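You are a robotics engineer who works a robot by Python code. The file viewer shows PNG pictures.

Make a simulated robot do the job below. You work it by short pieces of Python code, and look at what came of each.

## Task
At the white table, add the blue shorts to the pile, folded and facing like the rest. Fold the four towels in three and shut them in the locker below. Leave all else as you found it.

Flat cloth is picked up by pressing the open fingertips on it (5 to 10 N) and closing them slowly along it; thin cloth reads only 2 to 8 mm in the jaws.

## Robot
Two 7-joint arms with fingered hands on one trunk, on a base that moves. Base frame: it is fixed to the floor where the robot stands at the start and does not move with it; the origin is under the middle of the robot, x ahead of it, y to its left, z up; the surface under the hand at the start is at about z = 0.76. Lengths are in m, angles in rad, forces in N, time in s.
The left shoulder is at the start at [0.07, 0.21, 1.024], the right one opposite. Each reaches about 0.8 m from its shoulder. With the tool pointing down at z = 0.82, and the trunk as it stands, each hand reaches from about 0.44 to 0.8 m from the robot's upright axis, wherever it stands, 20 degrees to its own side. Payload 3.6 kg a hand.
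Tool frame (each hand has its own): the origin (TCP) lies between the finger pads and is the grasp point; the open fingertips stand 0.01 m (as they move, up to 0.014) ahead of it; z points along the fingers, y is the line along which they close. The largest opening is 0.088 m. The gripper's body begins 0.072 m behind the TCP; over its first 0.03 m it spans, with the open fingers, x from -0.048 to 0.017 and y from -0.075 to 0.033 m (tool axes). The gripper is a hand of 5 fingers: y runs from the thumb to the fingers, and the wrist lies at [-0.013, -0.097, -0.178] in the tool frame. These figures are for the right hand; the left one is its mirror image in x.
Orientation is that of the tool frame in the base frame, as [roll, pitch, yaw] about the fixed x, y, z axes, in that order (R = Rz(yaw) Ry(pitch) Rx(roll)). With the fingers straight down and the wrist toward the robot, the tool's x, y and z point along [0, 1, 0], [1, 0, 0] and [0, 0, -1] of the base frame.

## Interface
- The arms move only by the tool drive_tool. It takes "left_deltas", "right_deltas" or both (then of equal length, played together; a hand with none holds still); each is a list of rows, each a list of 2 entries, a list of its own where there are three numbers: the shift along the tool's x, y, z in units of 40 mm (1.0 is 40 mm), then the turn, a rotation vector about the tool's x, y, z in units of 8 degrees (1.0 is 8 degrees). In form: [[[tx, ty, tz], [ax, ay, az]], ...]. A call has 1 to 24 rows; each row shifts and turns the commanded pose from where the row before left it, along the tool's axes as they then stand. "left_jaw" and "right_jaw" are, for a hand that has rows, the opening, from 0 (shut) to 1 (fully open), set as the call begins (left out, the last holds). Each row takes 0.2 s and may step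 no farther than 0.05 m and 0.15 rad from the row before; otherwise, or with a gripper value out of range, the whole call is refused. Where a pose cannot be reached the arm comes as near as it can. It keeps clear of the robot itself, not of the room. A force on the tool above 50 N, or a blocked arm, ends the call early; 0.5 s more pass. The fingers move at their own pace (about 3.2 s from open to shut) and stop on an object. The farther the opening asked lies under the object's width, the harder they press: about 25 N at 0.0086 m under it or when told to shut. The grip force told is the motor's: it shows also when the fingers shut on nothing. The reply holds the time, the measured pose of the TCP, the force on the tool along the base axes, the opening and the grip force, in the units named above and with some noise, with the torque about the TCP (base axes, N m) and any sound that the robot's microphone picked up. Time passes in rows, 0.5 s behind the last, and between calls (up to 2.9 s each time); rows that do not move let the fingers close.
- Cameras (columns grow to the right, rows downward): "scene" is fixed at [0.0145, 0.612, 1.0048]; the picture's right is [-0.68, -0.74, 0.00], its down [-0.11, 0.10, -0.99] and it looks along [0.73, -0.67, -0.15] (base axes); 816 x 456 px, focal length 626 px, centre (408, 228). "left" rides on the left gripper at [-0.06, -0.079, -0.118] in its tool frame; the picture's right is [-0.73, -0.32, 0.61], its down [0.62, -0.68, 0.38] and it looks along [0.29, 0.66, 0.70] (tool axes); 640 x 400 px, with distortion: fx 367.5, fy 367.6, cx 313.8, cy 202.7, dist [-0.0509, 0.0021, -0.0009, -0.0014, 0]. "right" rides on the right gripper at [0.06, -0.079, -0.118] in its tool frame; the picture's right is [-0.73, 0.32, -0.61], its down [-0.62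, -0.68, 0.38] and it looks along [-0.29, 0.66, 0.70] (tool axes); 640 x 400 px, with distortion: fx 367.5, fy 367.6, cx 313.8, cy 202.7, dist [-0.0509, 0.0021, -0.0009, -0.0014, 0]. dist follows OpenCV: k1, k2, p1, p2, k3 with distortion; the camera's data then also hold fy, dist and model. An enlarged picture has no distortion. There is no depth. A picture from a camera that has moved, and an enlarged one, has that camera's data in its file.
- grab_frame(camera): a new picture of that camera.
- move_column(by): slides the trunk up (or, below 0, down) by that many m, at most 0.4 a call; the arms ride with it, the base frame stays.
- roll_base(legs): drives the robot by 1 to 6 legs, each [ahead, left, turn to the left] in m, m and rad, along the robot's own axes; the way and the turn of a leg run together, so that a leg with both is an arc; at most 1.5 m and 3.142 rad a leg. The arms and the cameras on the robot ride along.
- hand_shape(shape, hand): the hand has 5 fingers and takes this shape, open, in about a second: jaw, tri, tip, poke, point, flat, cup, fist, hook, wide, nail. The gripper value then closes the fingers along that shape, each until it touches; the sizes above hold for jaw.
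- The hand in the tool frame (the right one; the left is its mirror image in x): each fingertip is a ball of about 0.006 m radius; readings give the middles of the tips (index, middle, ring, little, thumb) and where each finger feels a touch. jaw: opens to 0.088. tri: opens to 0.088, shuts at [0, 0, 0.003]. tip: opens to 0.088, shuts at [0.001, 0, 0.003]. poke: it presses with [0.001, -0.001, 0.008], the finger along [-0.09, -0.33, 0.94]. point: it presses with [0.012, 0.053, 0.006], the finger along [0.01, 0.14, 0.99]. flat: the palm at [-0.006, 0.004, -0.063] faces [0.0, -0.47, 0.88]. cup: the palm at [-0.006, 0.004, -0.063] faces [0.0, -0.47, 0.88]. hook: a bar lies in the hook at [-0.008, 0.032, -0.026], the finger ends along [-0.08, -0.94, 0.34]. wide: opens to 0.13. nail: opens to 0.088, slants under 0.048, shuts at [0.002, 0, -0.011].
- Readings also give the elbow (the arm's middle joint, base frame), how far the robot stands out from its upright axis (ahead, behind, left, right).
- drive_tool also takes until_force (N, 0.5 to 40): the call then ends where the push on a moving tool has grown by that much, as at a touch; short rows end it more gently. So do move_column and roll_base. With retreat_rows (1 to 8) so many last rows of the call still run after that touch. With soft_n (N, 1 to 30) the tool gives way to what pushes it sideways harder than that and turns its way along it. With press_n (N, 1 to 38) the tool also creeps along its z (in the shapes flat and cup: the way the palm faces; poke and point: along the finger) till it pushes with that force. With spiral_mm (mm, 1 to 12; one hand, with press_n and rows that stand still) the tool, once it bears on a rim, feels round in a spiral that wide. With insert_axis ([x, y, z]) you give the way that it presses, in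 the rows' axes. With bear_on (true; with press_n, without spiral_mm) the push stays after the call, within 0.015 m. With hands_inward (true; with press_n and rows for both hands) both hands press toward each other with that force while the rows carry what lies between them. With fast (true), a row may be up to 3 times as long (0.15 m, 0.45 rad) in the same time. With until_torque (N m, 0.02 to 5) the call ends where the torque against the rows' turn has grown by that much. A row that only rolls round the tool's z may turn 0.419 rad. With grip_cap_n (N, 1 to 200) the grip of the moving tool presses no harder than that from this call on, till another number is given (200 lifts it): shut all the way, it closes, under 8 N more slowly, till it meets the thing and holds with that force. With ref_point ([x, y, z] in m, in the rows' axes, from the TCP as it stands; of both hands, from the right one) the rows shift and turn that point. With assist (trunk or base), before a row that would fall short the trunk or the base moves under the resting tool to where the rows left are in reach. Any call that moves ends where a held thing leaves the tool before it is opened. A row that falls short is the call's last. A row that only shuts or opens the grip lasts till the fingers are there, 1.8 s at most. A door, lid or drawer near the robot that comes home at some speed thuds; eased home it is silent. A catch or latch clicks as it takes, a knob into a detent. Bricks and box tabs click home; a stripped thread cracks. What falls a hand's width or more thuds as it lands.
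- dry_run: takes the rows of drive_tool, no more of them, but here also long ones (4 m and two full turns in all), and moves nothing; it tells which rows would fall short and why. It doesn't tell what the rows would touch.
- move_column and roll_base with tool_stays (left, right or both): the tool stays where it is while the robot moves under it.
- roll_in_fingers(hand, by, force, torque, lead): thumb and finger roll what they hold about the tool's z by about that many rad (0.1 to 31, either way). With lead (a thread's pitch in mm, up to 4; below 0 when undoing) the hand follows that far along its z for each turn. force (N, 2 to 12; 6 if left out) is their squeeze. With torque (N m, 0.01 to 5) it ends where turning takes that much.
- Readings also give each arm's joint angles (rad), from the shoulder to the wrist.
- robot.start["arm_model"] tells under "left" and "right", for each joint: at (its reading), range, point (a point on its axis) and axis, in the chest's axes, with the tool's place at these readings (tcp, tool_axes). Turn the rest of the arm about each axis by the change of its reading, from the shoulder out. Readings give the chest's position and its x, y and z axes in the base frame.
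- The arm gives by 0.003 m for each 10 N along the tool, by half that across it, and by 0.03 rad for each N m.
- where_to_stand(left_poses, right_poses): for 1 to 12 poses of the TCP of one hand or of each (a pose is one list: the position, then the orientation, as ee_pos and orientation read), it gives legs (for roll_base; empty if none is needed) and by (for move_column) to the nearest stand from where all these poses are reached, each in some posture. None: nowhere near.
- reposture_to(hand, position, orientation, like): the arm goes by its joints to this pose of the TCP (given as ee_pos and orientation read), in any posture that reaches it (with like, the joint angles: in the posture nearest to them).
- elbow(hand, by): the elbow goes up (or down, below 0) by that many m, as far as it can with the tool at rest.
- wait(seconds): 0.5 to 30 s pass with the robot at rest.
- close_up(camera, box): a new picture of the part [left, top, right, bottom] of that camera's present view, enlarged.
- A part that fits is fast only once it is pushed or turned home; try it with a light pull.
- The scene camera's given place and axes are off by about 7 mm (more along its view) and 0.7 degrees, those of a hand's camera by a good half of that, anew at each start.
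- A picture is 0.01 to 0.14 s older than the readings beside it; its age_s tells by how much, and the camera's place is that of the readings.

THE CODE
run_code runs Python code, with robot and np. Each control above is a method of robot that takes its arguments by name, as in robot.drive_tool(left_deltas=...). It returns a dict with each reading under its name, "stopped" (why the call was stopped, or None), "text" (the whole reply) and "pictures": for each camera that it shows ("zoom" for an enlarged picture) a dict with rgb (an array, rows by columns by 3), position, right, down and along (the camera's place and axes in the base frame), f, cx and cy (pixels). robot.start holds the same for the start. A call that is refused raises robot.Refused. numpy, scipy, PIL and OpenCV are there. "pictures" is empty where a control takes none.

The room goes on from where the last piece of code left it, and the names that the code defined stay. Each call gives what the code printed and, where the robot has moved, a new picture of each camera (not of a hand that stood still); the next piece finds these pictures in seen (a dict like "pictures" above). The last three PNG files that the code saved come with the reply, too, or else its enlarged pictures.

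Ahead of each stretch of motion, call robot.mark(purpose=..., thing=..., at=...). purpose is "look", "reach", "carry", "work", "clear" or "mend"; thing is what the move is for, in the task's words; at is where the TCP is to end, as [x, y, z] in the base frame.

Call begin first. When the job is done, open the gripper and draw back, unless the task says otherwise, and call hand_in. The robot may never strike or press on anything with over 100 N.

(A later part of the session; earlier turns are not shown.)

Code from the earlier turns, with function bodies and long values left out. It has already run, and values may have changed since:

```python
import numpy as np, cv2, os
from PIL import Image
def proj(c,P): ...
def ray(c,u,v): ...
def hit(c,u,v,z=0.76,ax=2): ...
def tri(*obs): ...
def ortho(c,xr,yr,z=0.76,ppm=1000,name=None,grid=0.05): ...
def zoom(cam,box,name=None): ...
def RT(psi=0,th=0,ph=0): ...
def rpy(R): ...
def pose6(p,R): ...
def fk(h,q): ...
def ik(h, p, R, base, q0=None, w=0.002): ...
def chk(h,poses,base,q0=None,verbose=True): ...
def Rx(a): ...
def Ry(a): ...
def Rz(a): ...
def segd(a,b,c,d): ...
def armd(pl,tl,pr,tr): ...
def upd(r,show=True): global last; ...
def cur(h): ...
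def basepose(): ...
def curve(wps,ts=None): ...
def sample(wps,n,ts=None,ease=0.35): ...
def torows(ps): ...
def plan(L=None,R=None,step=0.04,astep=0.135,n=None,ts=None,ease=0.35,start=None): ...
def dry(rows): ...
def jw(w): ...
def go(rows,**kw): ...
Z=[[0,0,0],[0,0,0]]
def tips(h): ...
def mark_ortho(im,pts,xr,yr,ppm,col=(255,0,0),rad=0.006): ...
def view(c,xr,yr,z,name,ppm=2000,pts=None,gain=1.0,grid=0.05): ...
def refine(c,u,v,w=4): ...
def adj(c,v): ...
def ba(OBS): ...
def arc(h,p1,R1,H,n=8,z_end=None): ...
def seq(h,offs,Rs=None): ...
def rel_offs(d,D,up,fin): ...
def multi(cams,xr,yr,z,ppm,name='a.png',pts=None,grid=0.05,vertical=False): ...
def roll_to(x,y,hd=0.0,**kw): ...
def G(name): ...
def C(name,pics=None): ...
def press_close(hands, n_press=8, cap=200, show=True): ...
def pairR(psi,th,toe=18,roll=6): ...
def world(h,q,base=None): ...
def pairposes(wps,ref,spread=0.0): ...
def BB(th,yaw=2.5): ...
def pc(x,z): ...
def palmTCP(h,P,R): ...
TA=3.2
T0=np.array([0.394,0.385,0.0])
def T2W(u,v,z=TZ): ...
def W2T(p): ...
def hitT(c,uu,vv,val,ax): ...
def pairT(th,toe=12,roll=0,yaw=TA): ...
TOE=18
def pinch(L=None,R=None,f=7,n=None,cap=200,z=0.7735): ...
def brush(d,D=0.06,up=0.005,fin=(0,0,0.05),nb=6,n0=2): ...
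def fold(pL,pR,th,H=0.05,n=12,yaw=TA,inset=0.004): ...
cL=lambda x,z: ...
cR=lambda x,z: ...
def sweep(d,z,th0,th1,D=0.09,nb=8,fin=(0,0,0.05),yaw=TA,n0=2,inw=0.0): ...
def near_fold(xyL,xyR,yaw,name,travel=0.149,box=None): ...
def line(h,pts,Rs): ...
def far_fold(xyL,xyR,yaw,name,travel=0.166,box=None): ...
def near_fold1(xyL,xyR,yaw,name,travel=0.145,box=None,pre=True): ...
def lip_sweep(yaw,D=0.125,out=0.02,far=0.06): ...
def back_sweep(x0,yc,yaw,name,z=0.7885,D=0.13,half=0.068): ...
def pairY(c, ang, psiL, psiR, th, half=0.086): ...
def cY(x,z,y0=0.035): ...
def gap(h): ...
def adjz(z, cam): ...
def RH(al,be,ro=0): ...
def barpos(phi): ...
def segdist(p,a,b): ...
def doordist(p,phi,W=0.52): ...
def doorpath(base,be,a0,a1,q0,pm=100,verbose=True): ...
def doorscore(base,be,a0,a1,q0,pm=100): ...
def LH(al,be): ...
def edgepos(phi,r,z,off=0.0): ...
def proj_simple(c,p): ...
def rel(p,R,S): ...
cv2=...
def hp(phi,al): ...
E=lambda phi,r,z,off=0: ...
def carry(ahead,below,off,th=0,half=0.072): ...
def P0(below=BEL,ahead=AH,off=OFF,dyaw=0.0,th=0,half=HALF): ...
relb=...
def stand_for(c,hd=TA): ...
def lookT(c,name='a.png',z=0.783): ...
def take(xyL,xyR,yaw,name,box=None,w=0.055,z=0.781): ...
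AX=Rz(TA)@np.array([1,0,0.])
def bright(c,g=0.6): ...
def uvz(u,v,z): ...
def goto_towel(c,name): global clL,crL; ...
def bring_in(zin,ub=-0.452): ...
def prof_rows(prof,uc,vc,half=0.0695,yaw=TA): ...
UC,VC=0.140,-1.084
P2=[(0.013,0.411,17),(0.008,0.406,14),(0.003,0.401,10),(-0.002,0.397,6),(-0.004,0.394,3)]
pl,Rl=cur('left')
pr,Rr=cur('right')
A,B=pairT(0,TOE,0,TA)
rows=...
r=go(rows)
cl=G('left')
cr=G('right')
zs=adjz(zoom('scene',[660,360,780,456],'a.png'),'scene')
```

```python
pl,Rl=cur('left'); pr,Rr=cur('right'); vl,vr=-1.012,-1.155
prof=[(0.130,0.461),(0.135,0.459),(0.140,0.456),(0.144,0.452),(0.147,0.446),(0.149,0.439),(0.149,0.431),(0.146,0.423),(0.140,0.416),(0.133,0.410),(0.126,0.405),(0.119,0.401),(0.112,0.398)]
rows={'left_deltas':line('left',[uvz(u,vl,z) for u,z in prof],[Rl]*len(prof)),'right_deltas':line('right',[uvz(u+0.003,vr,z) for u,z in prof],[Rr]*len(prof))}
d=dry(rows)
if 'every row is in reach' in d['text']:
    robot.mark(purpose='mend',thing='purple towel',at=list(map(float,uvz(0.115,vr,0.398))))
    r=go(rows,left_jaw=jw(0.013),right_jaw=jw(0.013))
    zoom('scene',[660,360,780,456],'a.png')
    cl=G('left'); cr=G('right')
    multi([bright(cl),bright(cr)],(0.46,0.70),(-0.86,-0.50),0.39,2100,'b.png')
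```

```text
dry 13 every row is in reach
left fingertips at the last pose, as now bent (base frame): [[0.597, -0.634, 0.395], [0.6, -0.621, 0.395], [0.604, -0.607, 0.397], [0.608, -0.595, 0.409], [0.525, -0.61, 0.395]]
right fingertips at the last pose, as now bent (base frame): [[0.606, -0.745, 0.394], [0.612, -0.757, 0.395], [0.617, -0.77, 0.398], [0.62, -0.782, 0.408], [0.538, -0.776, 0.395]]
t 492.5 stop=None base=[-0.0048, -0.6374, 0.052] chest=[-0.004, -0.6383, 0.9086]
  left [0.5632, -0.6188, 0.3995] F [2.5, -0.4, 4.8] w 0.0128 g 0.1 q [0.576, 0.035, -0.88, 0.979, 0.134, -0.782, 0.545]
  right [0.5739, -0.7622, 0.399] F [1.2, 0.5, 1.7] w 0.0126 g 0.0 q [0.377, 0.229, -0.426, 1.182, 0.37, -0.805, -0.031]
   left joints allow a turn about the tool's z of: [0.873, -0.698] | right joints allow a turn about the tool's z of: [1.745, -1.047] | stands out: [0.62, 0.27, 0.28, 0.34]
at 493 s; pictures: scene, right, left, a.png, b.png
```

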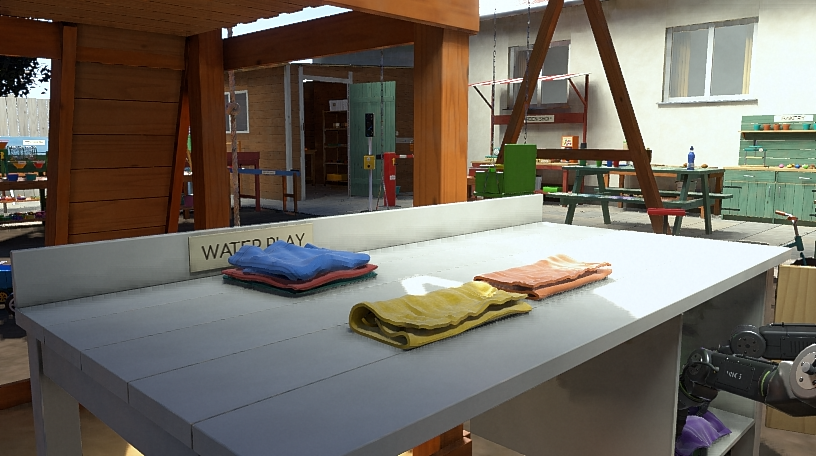

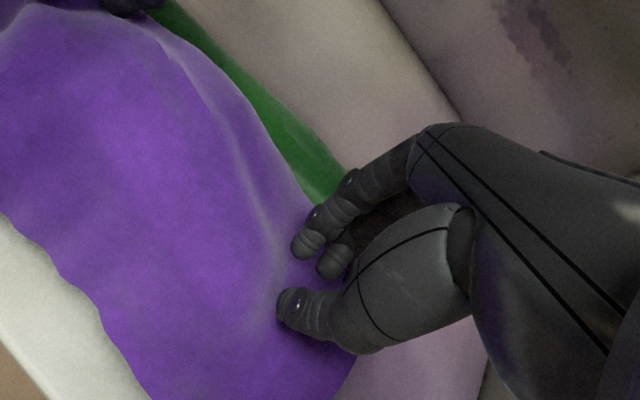

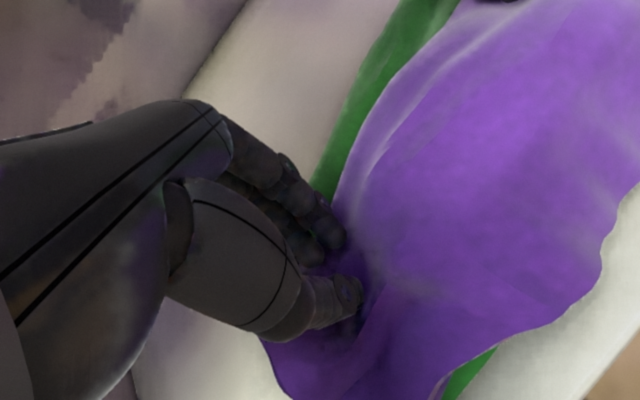

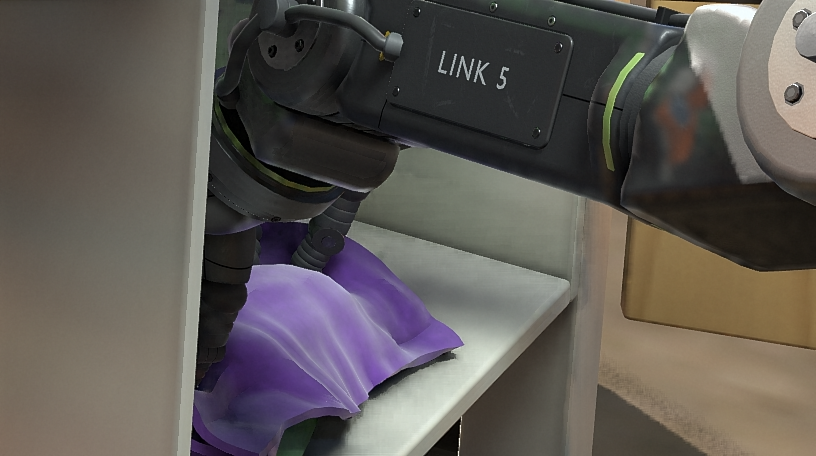

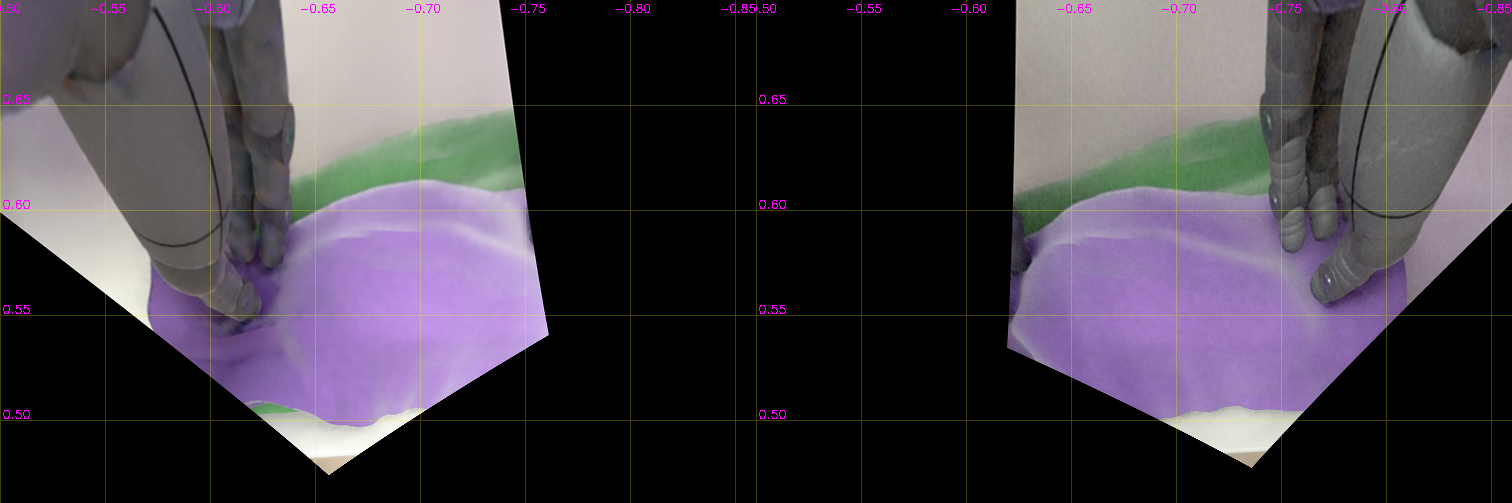

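```python
pl,Rl=cur('left'); pr,Rr=cur('right')
A,B=pairT(0,TOE,0,TA)
rows,ps=plan(L=[(pl+[0,0,0.03],Rl),(T2W(0.085,-0.995,0.475),A)],R=[(pr+[0,0,0.03],Rr),(T2W(0.085,-1.17,0.475),B)],n=6,ease=0.3)
d=dry(rows)
robot.mark(purpose='clear',thing='purple towel',at=list(map(float,T2W(0.085,-1.17,0.475))))
r=go(rows)
zoom('scene',[660,360,780,456],'a.png')
cl=G('left'); cr=G('right'); print(relb(r['right_elbow']))
multi([bright(cl),bright(cr)],(0.46,0.70),(-0.86,-0.50),0.385,2100,'b.png')
Image.fromarray(cv2.resize(np.hstack([bright(cl,0.55)['rgb'],bright(cr,0.55)['rgb']]),None,fx=1.25,fy=1.25)).save('c.png')
```

```text
dry 6 every row is in reach
left fingertips at the last pose, as now bent (base frame): [[0.544, -0.613, 0.47], [0.548, -0.598, 0.47], [0.552, -0.586, 0.473], [0.556, -0.573, 0.483], [0.521, -0.601, 0.47]]
right fingertips at the last pose, as now bent (base frame): [[0.554, -0.769, 0.471], [0.56, -0.782, 0.471], [0.564, -0.796, 0.474], [0.571, -0.806, 0.484], [0.532, -0.783, 0.472]]
t 495.7 stop=None base=[-0.0049, -0.6374, 0.052] chest=[-0.0039, -0.6383, 0.9085]
  left [0.534, -0.6046, 0.4736] F [0.1, -0.2, 0.3] w 0.0128 g 0.0 q [0.522, 0.199, -0.869, 1.447, 0.19, -1.086, 0.56]
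  right [0.5447, -0.7783, 0.4746] F [0.3, 0.2, -0.4] w 0.0132 g 0.0 q [0.283, 0.344, -0.377, 1.587, 0.393, -1.086, 0.047]
   left joints allow a turn about the tool's z of: [1.745, -0.698] | right joints allow a turn about the tool's z of: [1.047, -1.745] | stands out: [0.59, 0.27, 0.32, 0.37]
[ 0.176 -0.304 -0.273]
at 496 s; pictures: scene, right, left, a.png, b.png, c.png
```

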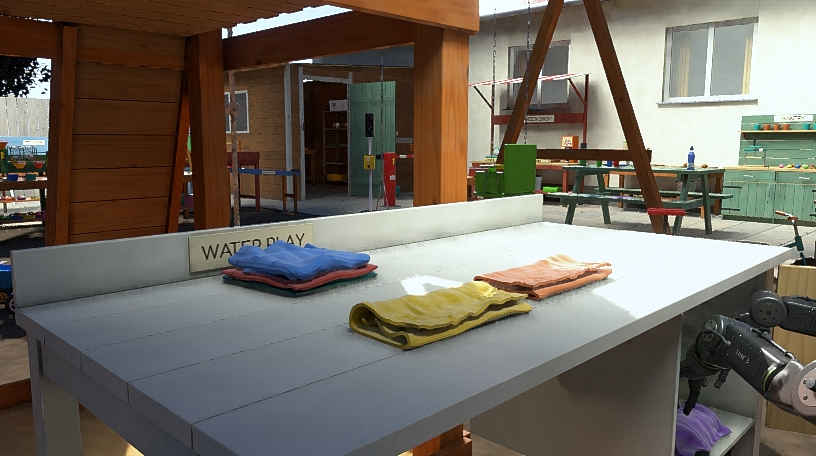

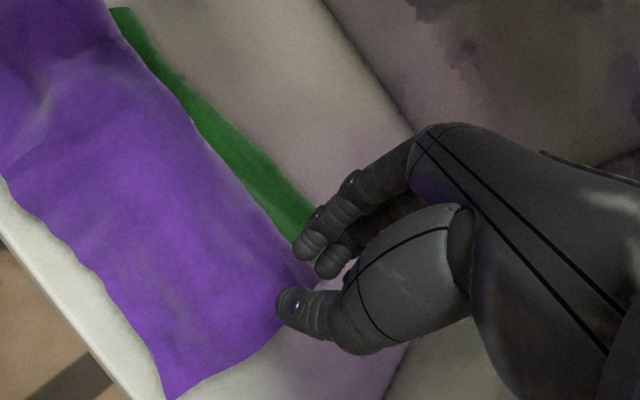

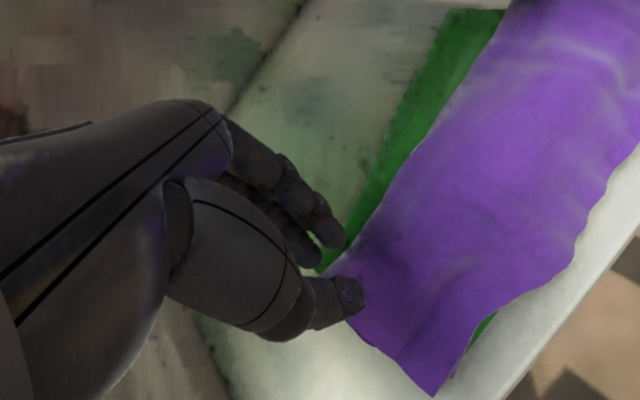

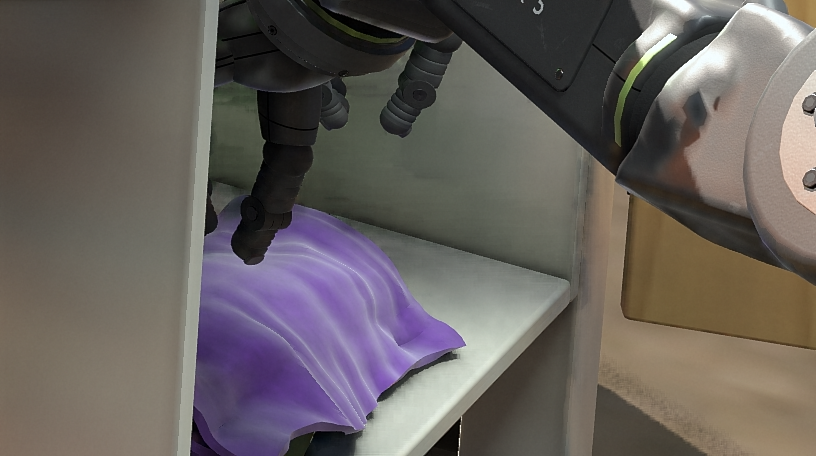

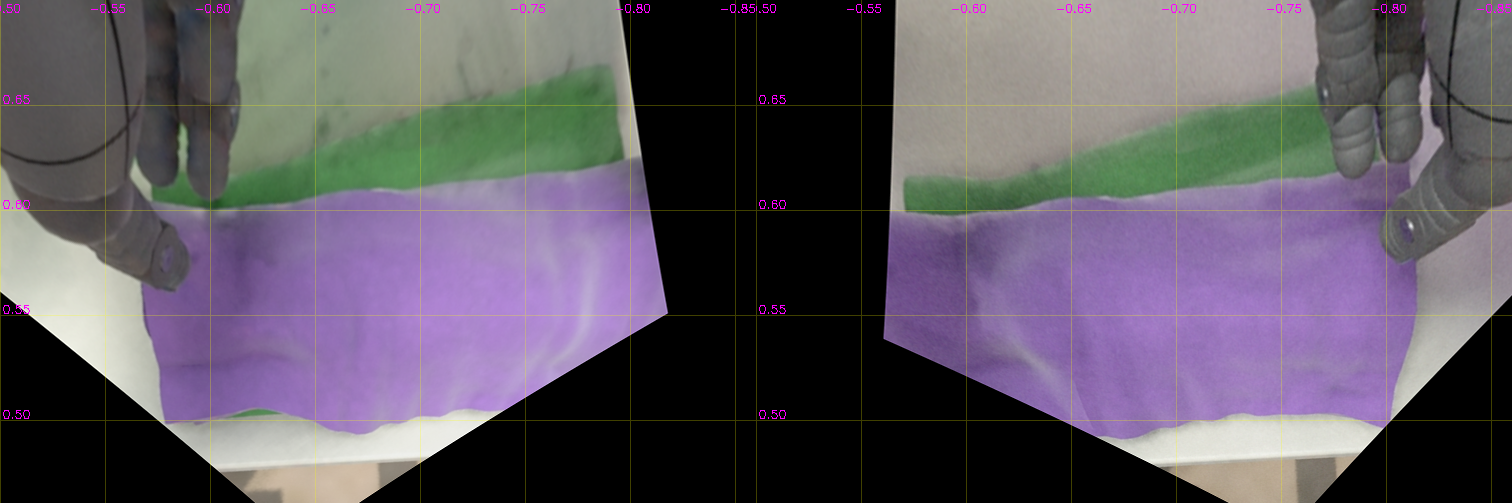

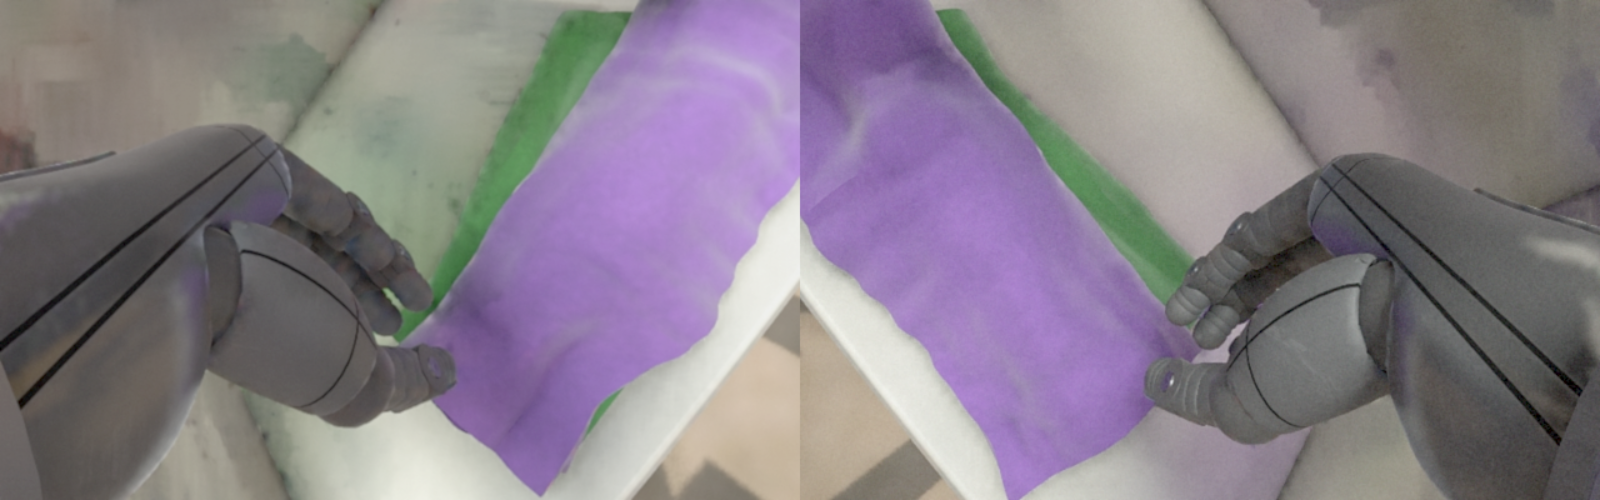

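```python
robot.mark(purpose='mend',thing='purple towel',at=list(map(float,T2W(-0.04,-1.16,0.39))))
p=T2W(-0.672,-1.02); r=roll_to(p[0],p[1],np.radians(TA))
TE=10
def EP(u,vc,z,th,half=0.08,yaw=TA,toe=None):
    A,B=pairT(th,TE if toe is None else toe,0,yaw); c=T2W(u,vc,z); lat=Rz(yaw)@np.array([0,1.,0])
    return (c+lat*half,A),(c-lat*half,B)
L0,R0_=EP(-0.045,-1.082,0.575,50,half=0.085)
rows,ps=plan(L=[L0],R=[R0_],step=0.03,astep=0.13,ease=0.3)
d=dry(rows)
if not r['stopped'] and 'every row is in reach' in d['text']:
    r=go(rows,left_jaw=jw(0.045),right_jaw=jw(0.045)); print(relb(r['left_elbow']),relb(r['right_elbow']),W2T(np.array(r['right_elbow'])))
    for h in ('left','right'): print(h,W2T(world(h,np.array(r[h+'_joint angles']))[2][5]))
```

```text
t 497.7 stop=None base=[-0.2235, -0.6696, 0.049] chest=[-0.221, -0.672, 0.9085]
  left [0.3166, -0.6372, 0.4735] F [0.0, -0.2, 0.8] w 0.0128 g 0.1 q [0.52, 0.201, -0.869, 1.447, 0.192, -1.087, 0.559]
  right [0.3276, -0.8112, 0.4746] F [-0.3, -0.2, -0.2] w 0.0132 g 0.0 q [0.284, 0.344, -0.379, 1.587, 0.393, -1.087, 0.047]
   stands out: [0.59, 0.27, 0.32, 0.37]
dry 8 every row is in reach
left fingertips at the last pose, as now bent (base frame): [[0.415, -0.62, 0.582], [0.416, -0.605, 0.584], [0.414, -0.592, 0.588], [0.408, -0.58, 0.597], [0.398, -0.611, 0.563]]
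right fingertips at the last pose, as now bent (base frame): [[0.423, -0.775, 0.582], [0.426, -0.789, 0.583], [0.427, -0.803, 0.587], [0.422, -0.814, 0.598], [0.408, -0.785, 0.564]]
t 500.7 stop=None base=[-0.2238, -0.6696, 0.049] chest=[-0.2212, -0.6718, 0.908]
  left [0.4047, -0.6126, 0.5743] F [2.2, -1.2, 0.9] w 0.0445 g 0.1 q [0.367, 0.136, -0.723, 1.433, -1.042, -0.59, 1.25]
  right [0.4149, -0.783, 0.575] F [-0.2, 0.0, 3.3] w 0.0439 g 0.0 q [0.155, 0.051, -0.166, 1.562, -0.209, -0.208, 0.148]
   left joints allow a turn about the tool's z of: [1.92, -0.524] | right joints allow a turn about the tool's z of: [0.175, -1.92] | stands out: [0.66, 0.27, 0.3, 0.27]
[ 0.199  0.231 -0.278] [ 0.147 -0.223 -0.298] [-0.53  -1.242  0.61 ]
left [-0.241 -0.969  0.62 ]
right [-0.242 -1.199  0.621]
at 501 s; pictures: scene, right, left
```

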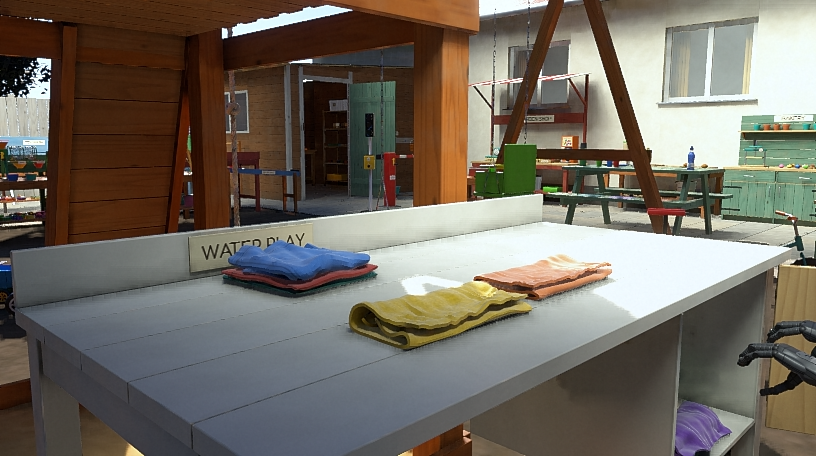

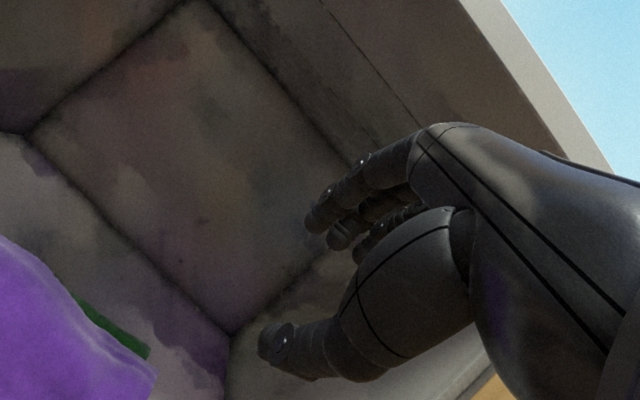

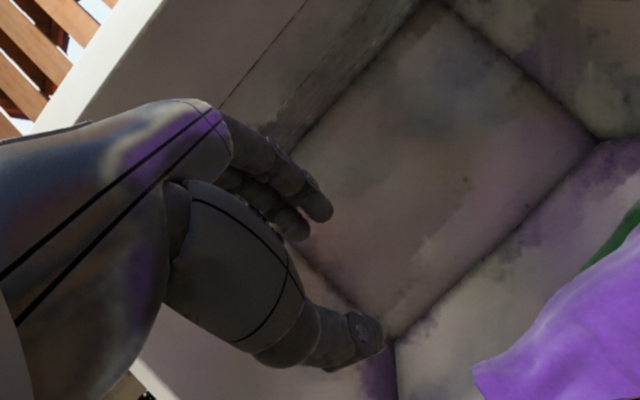

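```python
r=upd(robot.move_column(by=-0.183))
cl=G('left'); cr=G('right')
def front(c,u,vr,zr,ppm,g=0.6):
    # view on the upright plane at depth u, seen from the robot
    W=int((vr[0]-vr[1])*ppm); H=int((zr[1]-zr[0])*ppm)
    vv,zz=np.meshgrid(vr[0]-np.arange(W)/ppm,zr[1]-np.arange(H)/ppm)
    P=np.stack([np.full_like(vv,u),vv,zz],-1)@Rz(TA).T+T0; d=P-c['position']
    x=(d@c['right'])/(d@c['along']); y=(d@c['down'])/(d@c['along'])
    if c.get('dist') is not None:
        k1,k2,p1,p2,k3=c['dist']; r2=x*x+y*y; f_=1+k1*r2+k2*r2*r2
        x,y=x*f_+2*p1*x*y+p2*(r2+2*x*x),y*f_+p1*(r2+2*y*y)+2*p2*x*y
    im=cv2.remap(bright(c,g)['rgb'],(c['cx']+c['f']*x).astype(np.float32),(c['cy']+c.get('fy',c['f'])*y).astype(np.float32),cv2.INTER_CUBIC)
    for v in np.arange(np.ceil(vr[1]*20)/20,vr[0],0.05):
        X=int((vr[0]-v)*ppm); cv2.line(im,(X,0),(X,12),(255,255,0),1); cv2.putText(im,'%.2f'%v,(X-18,26),0,0.42,(255,255,0),1)
    for z in np.arange(np.ceil(zr[0]*50)/50,zr[1],0.02):
        Y=int((zr[1]-z)*ppm); cv2.line(im,(0,Y),(12,Y),(255,255,0),1); cv2.putText(im,'%.2f'%z,(14,Y+4),0,0.42,(255,255,0),1)
    return im
Image.fromarray(np.vstack([front(c,0.06,(-0.90,-1.26),(0.335,0.45),3400) for c in (cl,cr)])).save('a.png')
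```

```text
t 503.4 stop=None base=[-0.2238, -0.6696, 0.049] chest=[-0.2217, -0.6718, 0.7257]
  left [0.4043, -0.6129, 0.3927] F [2.2, -1.2, 1.1] w 0.0445 g 0.1 q [0.367, 0.136, -0.723, 1.435, -1.038, -0.592, 1.248]
  right [0.4145, -0.7832, 0.3933] F [0.8, -0.1, 3.2] w 0.0439 g 0.0 q [0.154, 0.051, -0.166, 1.562, -0.218, -0.202, 0.15]
   stands out: [0.66, 0.27, 0.3, 0.27]
at 503 s; pictures: scene, right, left, a.png
```

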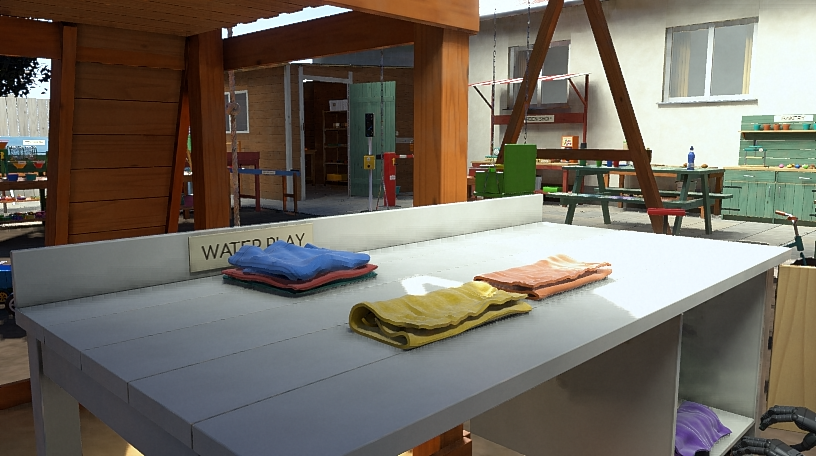

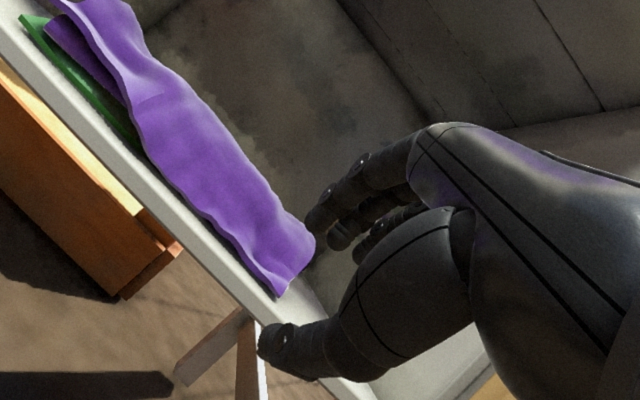

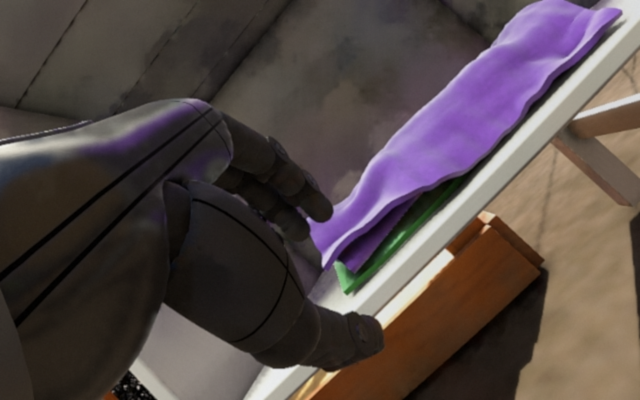

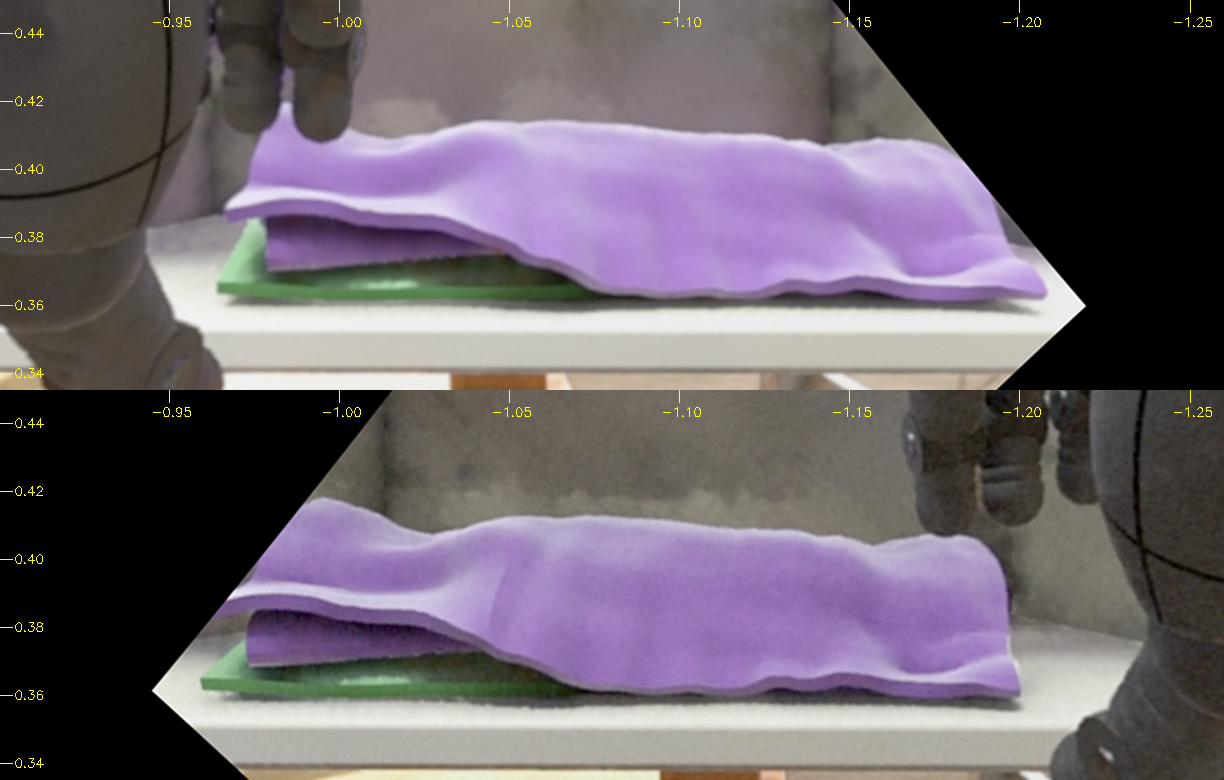

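```python
robot.mark(purpose='mend',thing='purple towel',at=list(map(float,T2W(0.03,-1.17,0.365))))
p=T2W(-0.622,-1.02); r=roll_to(p[0],p[1],np.radians(TA))
AE,BE=pairT(50,TE,0,TA)
def tcp_for_tip(h,tip,R,w):
    return np.array(tip)-R@np.array([0.005 if h=='right' else -0.005,w/2+0.006,0.003])
W=0.07
t1=tcp_for_tip('right',T2W(0.062,-1.16,0.405),BE,W); t2=tcp_for_tip('right',T2W(0.066,-1.16,0.385),BE,W)
rows,ps=plan(R=[(t1,BE),(t2,BE)],n=6,ease=0.2)
d=dry(rows)
if not r['stopped'] and 'every row is in reach' in d['text']:
    r=go(rows,right_jaw=jw(W)); print([W2T(t).round(4) for t in tips('right')])
    zoom('scene',[680,385,790,456],'a.png')
    cl=G('left'); cr=G('right')
    Image.fromarray(np.vstack([front(c,0.06,(-0.90,-1.26),(0.335,0.45),3400) for c in (cl,cr)])).save('b.png')
```

```text
t 504.6 stop=None base=[-0.1711, -0.671, 0.06] chest=[-0.1679, -0.6702, 0.7259]
  left [0.4576, -0.6065, 0.3918] F [2.2, -1.5, 1.3] w 0.0445 g 0.1 q [0.367, 0.136, -0.723, 1.431, -1.042, -0.59, 1.251]
  right [0.469, -0.777, 0.3923] F [0.2, -0.1, 3.3] w 0.0439 g 0.1 q [0.154, 0.049, -0.164, 1.559, -0.218, -0.199, 0.15]
   stands out: [0.66, 0.27, 0.3, 0.27]
dry 6 every row is in reach
right fingertips at the last pose, as now bent (base frame): [[0.516, -0.772, 0.375], [0.52, -0.786, 0.377], [0.52, -0.8, 0.381], [0.515, -0.812, 0.391], [0.481, -0.789, 0.333]]
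t 506.4 stop=None base=[-0.1709, -0.671, 0.06] chest=[-0.1677, -0.6703, 0.726]
  left [0.4577, -0.6066, 0.3919] F [1.9, -1.6, 1.2] w 0.0445 g 0.0 q [0.367, 0.136, -0.723, 1.431, -1.044, -0.59, 1.251]
  right [0.4973, -0.783, 0.3567] F [-0.1, -0.1, 3.2] w 0.0703 g 0.1 q [0.246, 0.016, -0.119, 1.307, -0.234, -0.033, 0.143]
   right joints allow a turn about the tool's z of: [0.175, -5.236] | stands out: [0.7, 0.27, 0.3, 0.27]
[array([ 0.066, -1.16 ,  0.385]), array([ 0.067, -1.174,  0.386]), array([ 0.067, -1.187,  0.391]), array([ 0.057, -1.201,  0.4  ]), array([ 0.015, -1.179,  0.323])]
at 506 s; pictures: scene, right, left, a.png, b.png
```

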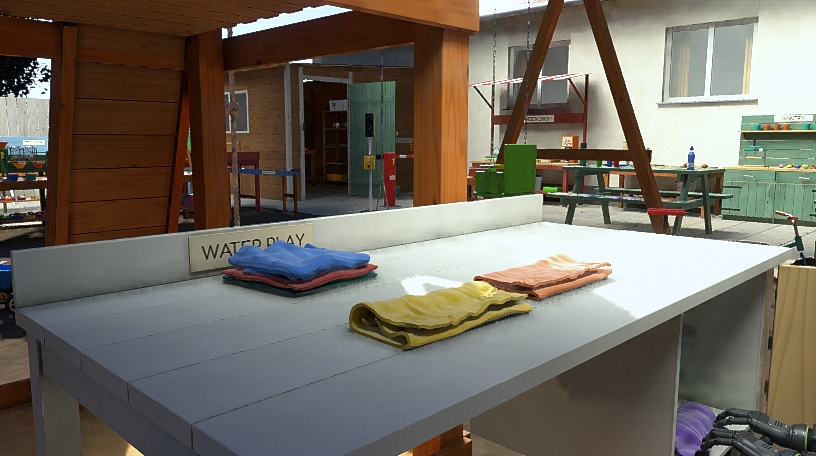

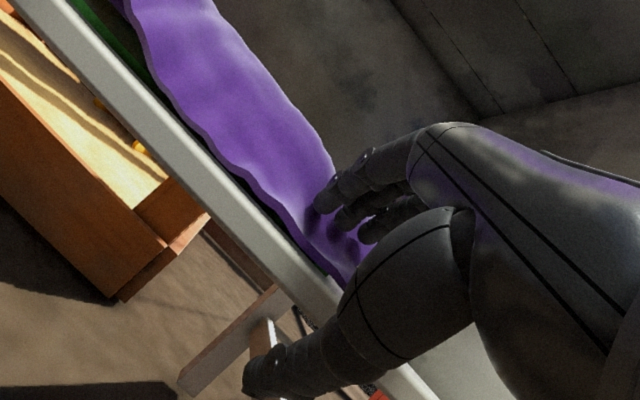

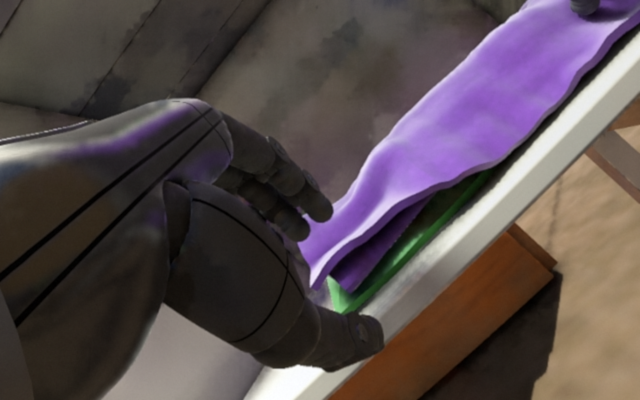

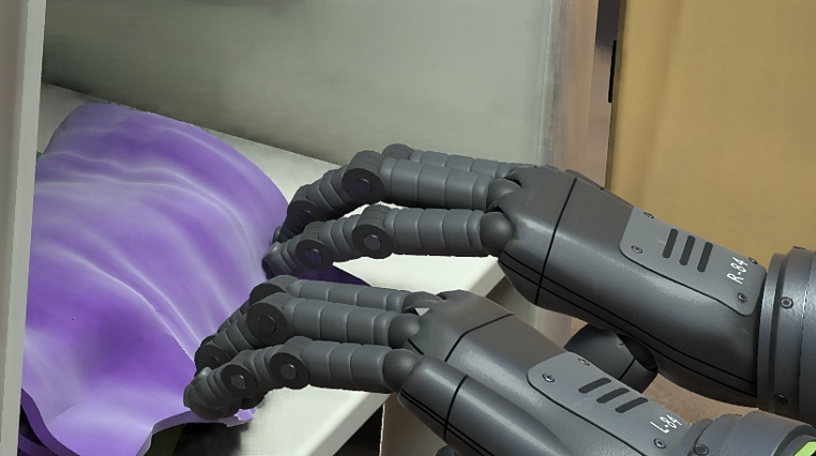

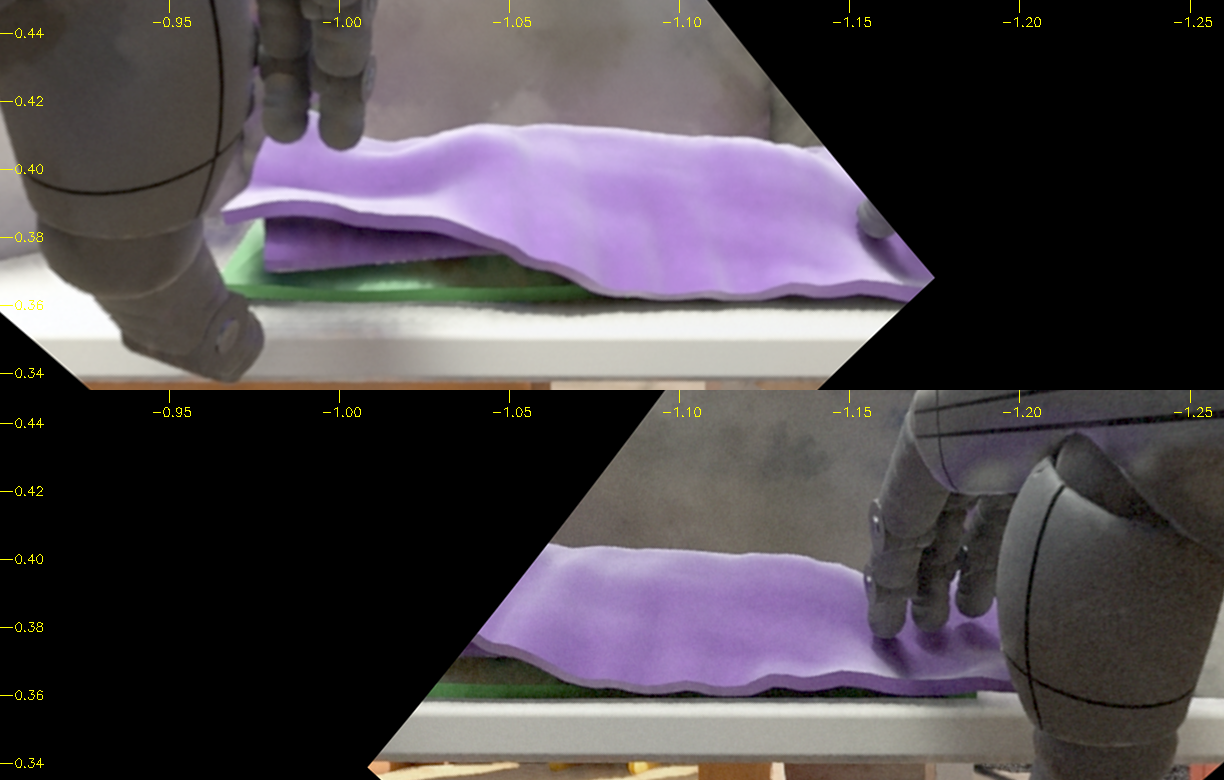

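```python
r=go({'right_deltas':seq('right',[[0,0,-0.004*k] for k in range(1,6)])},until_force=3)
t=W2T(tips('right')[0]); print('index',t)
if t[2]<0.379:
    D=t[0]-0.0385
    r=go({'right_deltas':seq('right',[-AX*D*k/5 for k in range(1,6)])})
    print([W2T(t).round(4) for t in tips('right')])
zoom('scene',[680,385,790,456],'a.png')
cl=G('left'); cr=G('right')
Image.fromarray(np.vstack([front(c,0.03,(-0.90,-1.26),(0.335,0.45),3400) for c in (cl,cr)])).save('b.png')
```

```text
t 508.1 stop=None base=[-0.1709, -0.6711, 0.06] chest=[-0.1681, -0.6702, 0.726]
  left [0.4576, -0.6066, 0.3919] F [2.0, -1.7, 1.4] w 0.0445 g 0.1 q [0.367, 0.134, -0.723, 1.431, -1.044, -0.588, 1.253]
  right [0.4982, -0.7831, 0.3386] F [-0.3, 0.0, 6.3] w 0.071 g 0.0 q [0.258, -0.005, -0.093, 1.22, -0.244, 0.047, 0.131]
   right joints allow a turn about the tool's z of: [0.175, -5.236] | stands out: [0.7, 0.27, 0.3, 0.27]
index [ 0.067 -1.16   0.369]
t 509.7 stop=None base=[-0.1709, -0.671, 0.06] chest=[-0.1681, -0.6702, 0.726]
  left [0.4577, -0.6065, 0.392] F [2.1, -1.6, 1.5] w 0.0445 g 0.1 q [0.367, 0.134, -0.723, 1.431, -1.044, -0.588, 1.253]
  right [0.47, -0.7852, 0.3389] F [1.7, 0.1, 6.4] w 0.0689 g 0.0 q [0.157, 0.005, -0.101, 1.356, -0.241, 0.01, 0.131]
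   right joints allow a turn about the tool's z of: [0.175, -4.538] | stands out: [0.67, 0.27, 0.3, 0.27]
[array([ 0.038, -1.16 ,  0.368]), array([ 0.037, -1.175,  0.369]), array([ 0.04 , -1.188,  0.373]), array([ 0.029, -1.202,  0.382]), array([-0.013, -1.18 ,  0.305])]
at 510 s; pictures: scene, right, a.png, b.png
```

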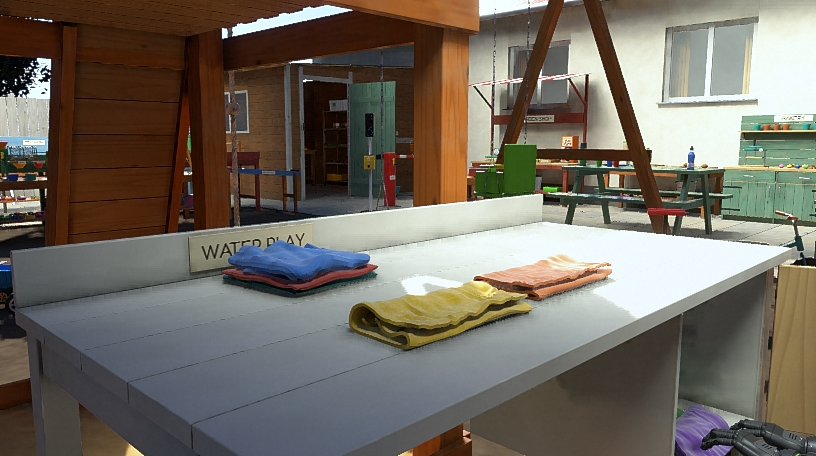

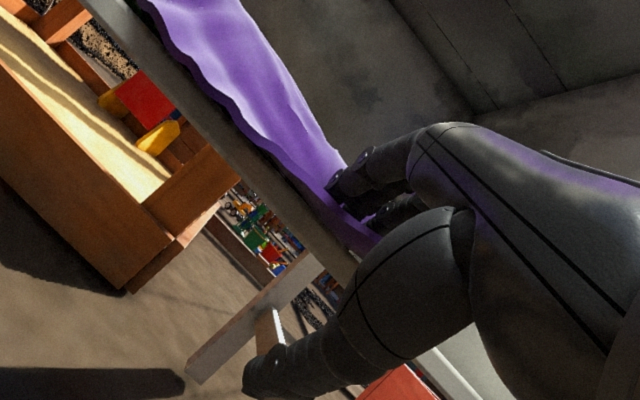

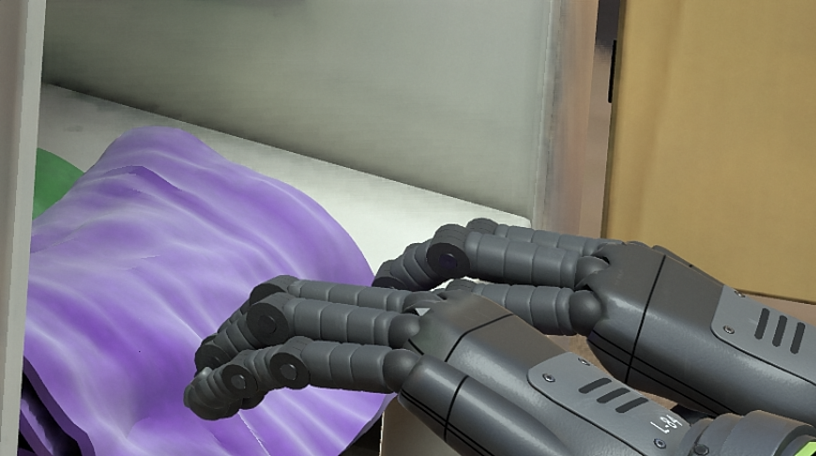

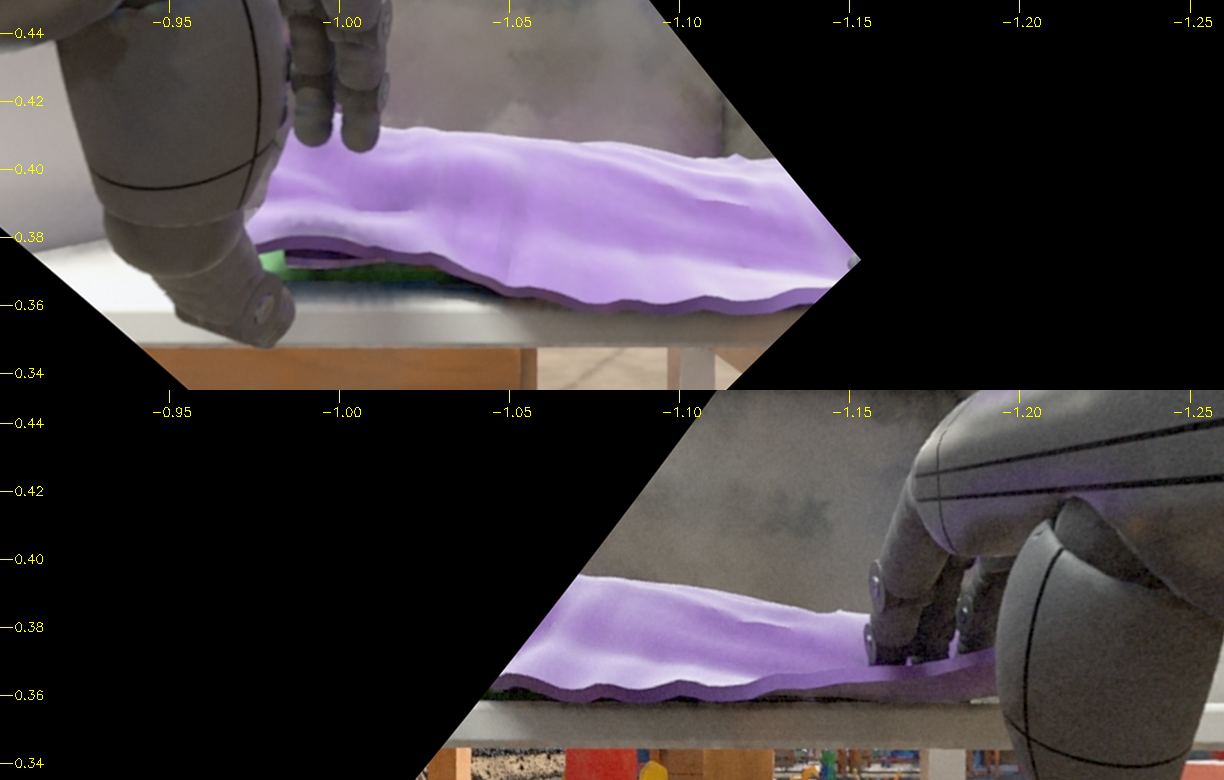

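```python
tg=T2W(0.028,-1.168,0.371)-BE[:,2]*0.003
rows,ps=plan(R=[(tg,BE)],n=5,ease=0.2)
r=go({'right_deltas':rows['right_deltas']+[Z]*9},right_jaw=0); print(gap('right'),r['right_fingertips'])
zoom('right',[200,130,460,380],'a.png')
if gap('right')>-0.002:
    pl,Rl=cur('left')
    rows,ps=plan(R=[(T2W(-0.022,-1.170,0.388),BE)],L=[(T2W(-0.045,-0.99,0.385),AE)],n=6,ease=0.3)
    r=go(rows)
    cl=G('left'); cr=G('right')
    Image.fromarray(np.vstack([front(c,0.0,(-0.90,-1.26),(0.335,0.45),3400) for c in (cl,cr)])).save('b.png')
    zoom('scene',[680,385,790,456],'c.png')
```

```text
t 513.2 stop=None base=[-0.1709, -0.671, 0.06] chest=[-0.1678, -0.6703, 0.726]
  left [0.4577, -0.6066, 0.3918] F [1.9, -1.7, 1.3] w 0.0445 g 0.0 q [0.367, 0.136, -0.723, 1.431, -1.044, -0.59, 1.251]
  right [0.4849, -0.7793, 0.3708] F [-0.2, -0.4, 2.7] w 0.0101 g 25.4 q [0.202, 0.023, -0.136, 1.422, -0.222, -0.119, 0.141]
   left_mean force: [1.96, -1.66, 1.39] | right_mean force: [-0.3, -0.33, 2.7] | right joints allow a turn about the tool's z of: [0.175, -5.061] | stands out: [0.68, 0.27, 0.3, 0.27]
0.0005797456254091234 [[0.0051, 0.0377, 0.0039], [-0.009, 0.0034, 0.006], [-0.024, 0.0069, 0.0], [-0.0371, 0.0075, -0.0103], [0.0019, -0.0016, 0.0022]]
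t 514.2 stop=stopped in row 2 (right hand): the held thing left the tool; the commanded pose is now the measured one base=[-0.1709, -0.671, 0.06] chest=[-0.1679, -0.6703, 0.726]
  left [0.4474, -0.6065, 0.3904] F [2.2, -1.4, 1.7] w 0.0445 g 0.0 q [0.337, 0.147, -0.726, 1.47, -1.045, -0.6, 1.244]
  right [0.4761, -0.7805, 0.3737] F [0.5, -0.7, 3.5] w 0.0015 g 23.0 q [0.173, 0.03, -0.141, 1.471, -0.218, -0.138, 0.141]
   left joints allow a turn about the tool's z of: [1.92, -0.524] | right joints allow a turn about the tool's z of: [0.175, -1.92] | stands out: [0.66, 0.27, 0.31, 0.27] | stopped in row 2 (right hand): the held thing left the tool; the commanded pose is now the measured one
at 515 s; pictures: scene, right, left, a.png, b.png, c.png
```

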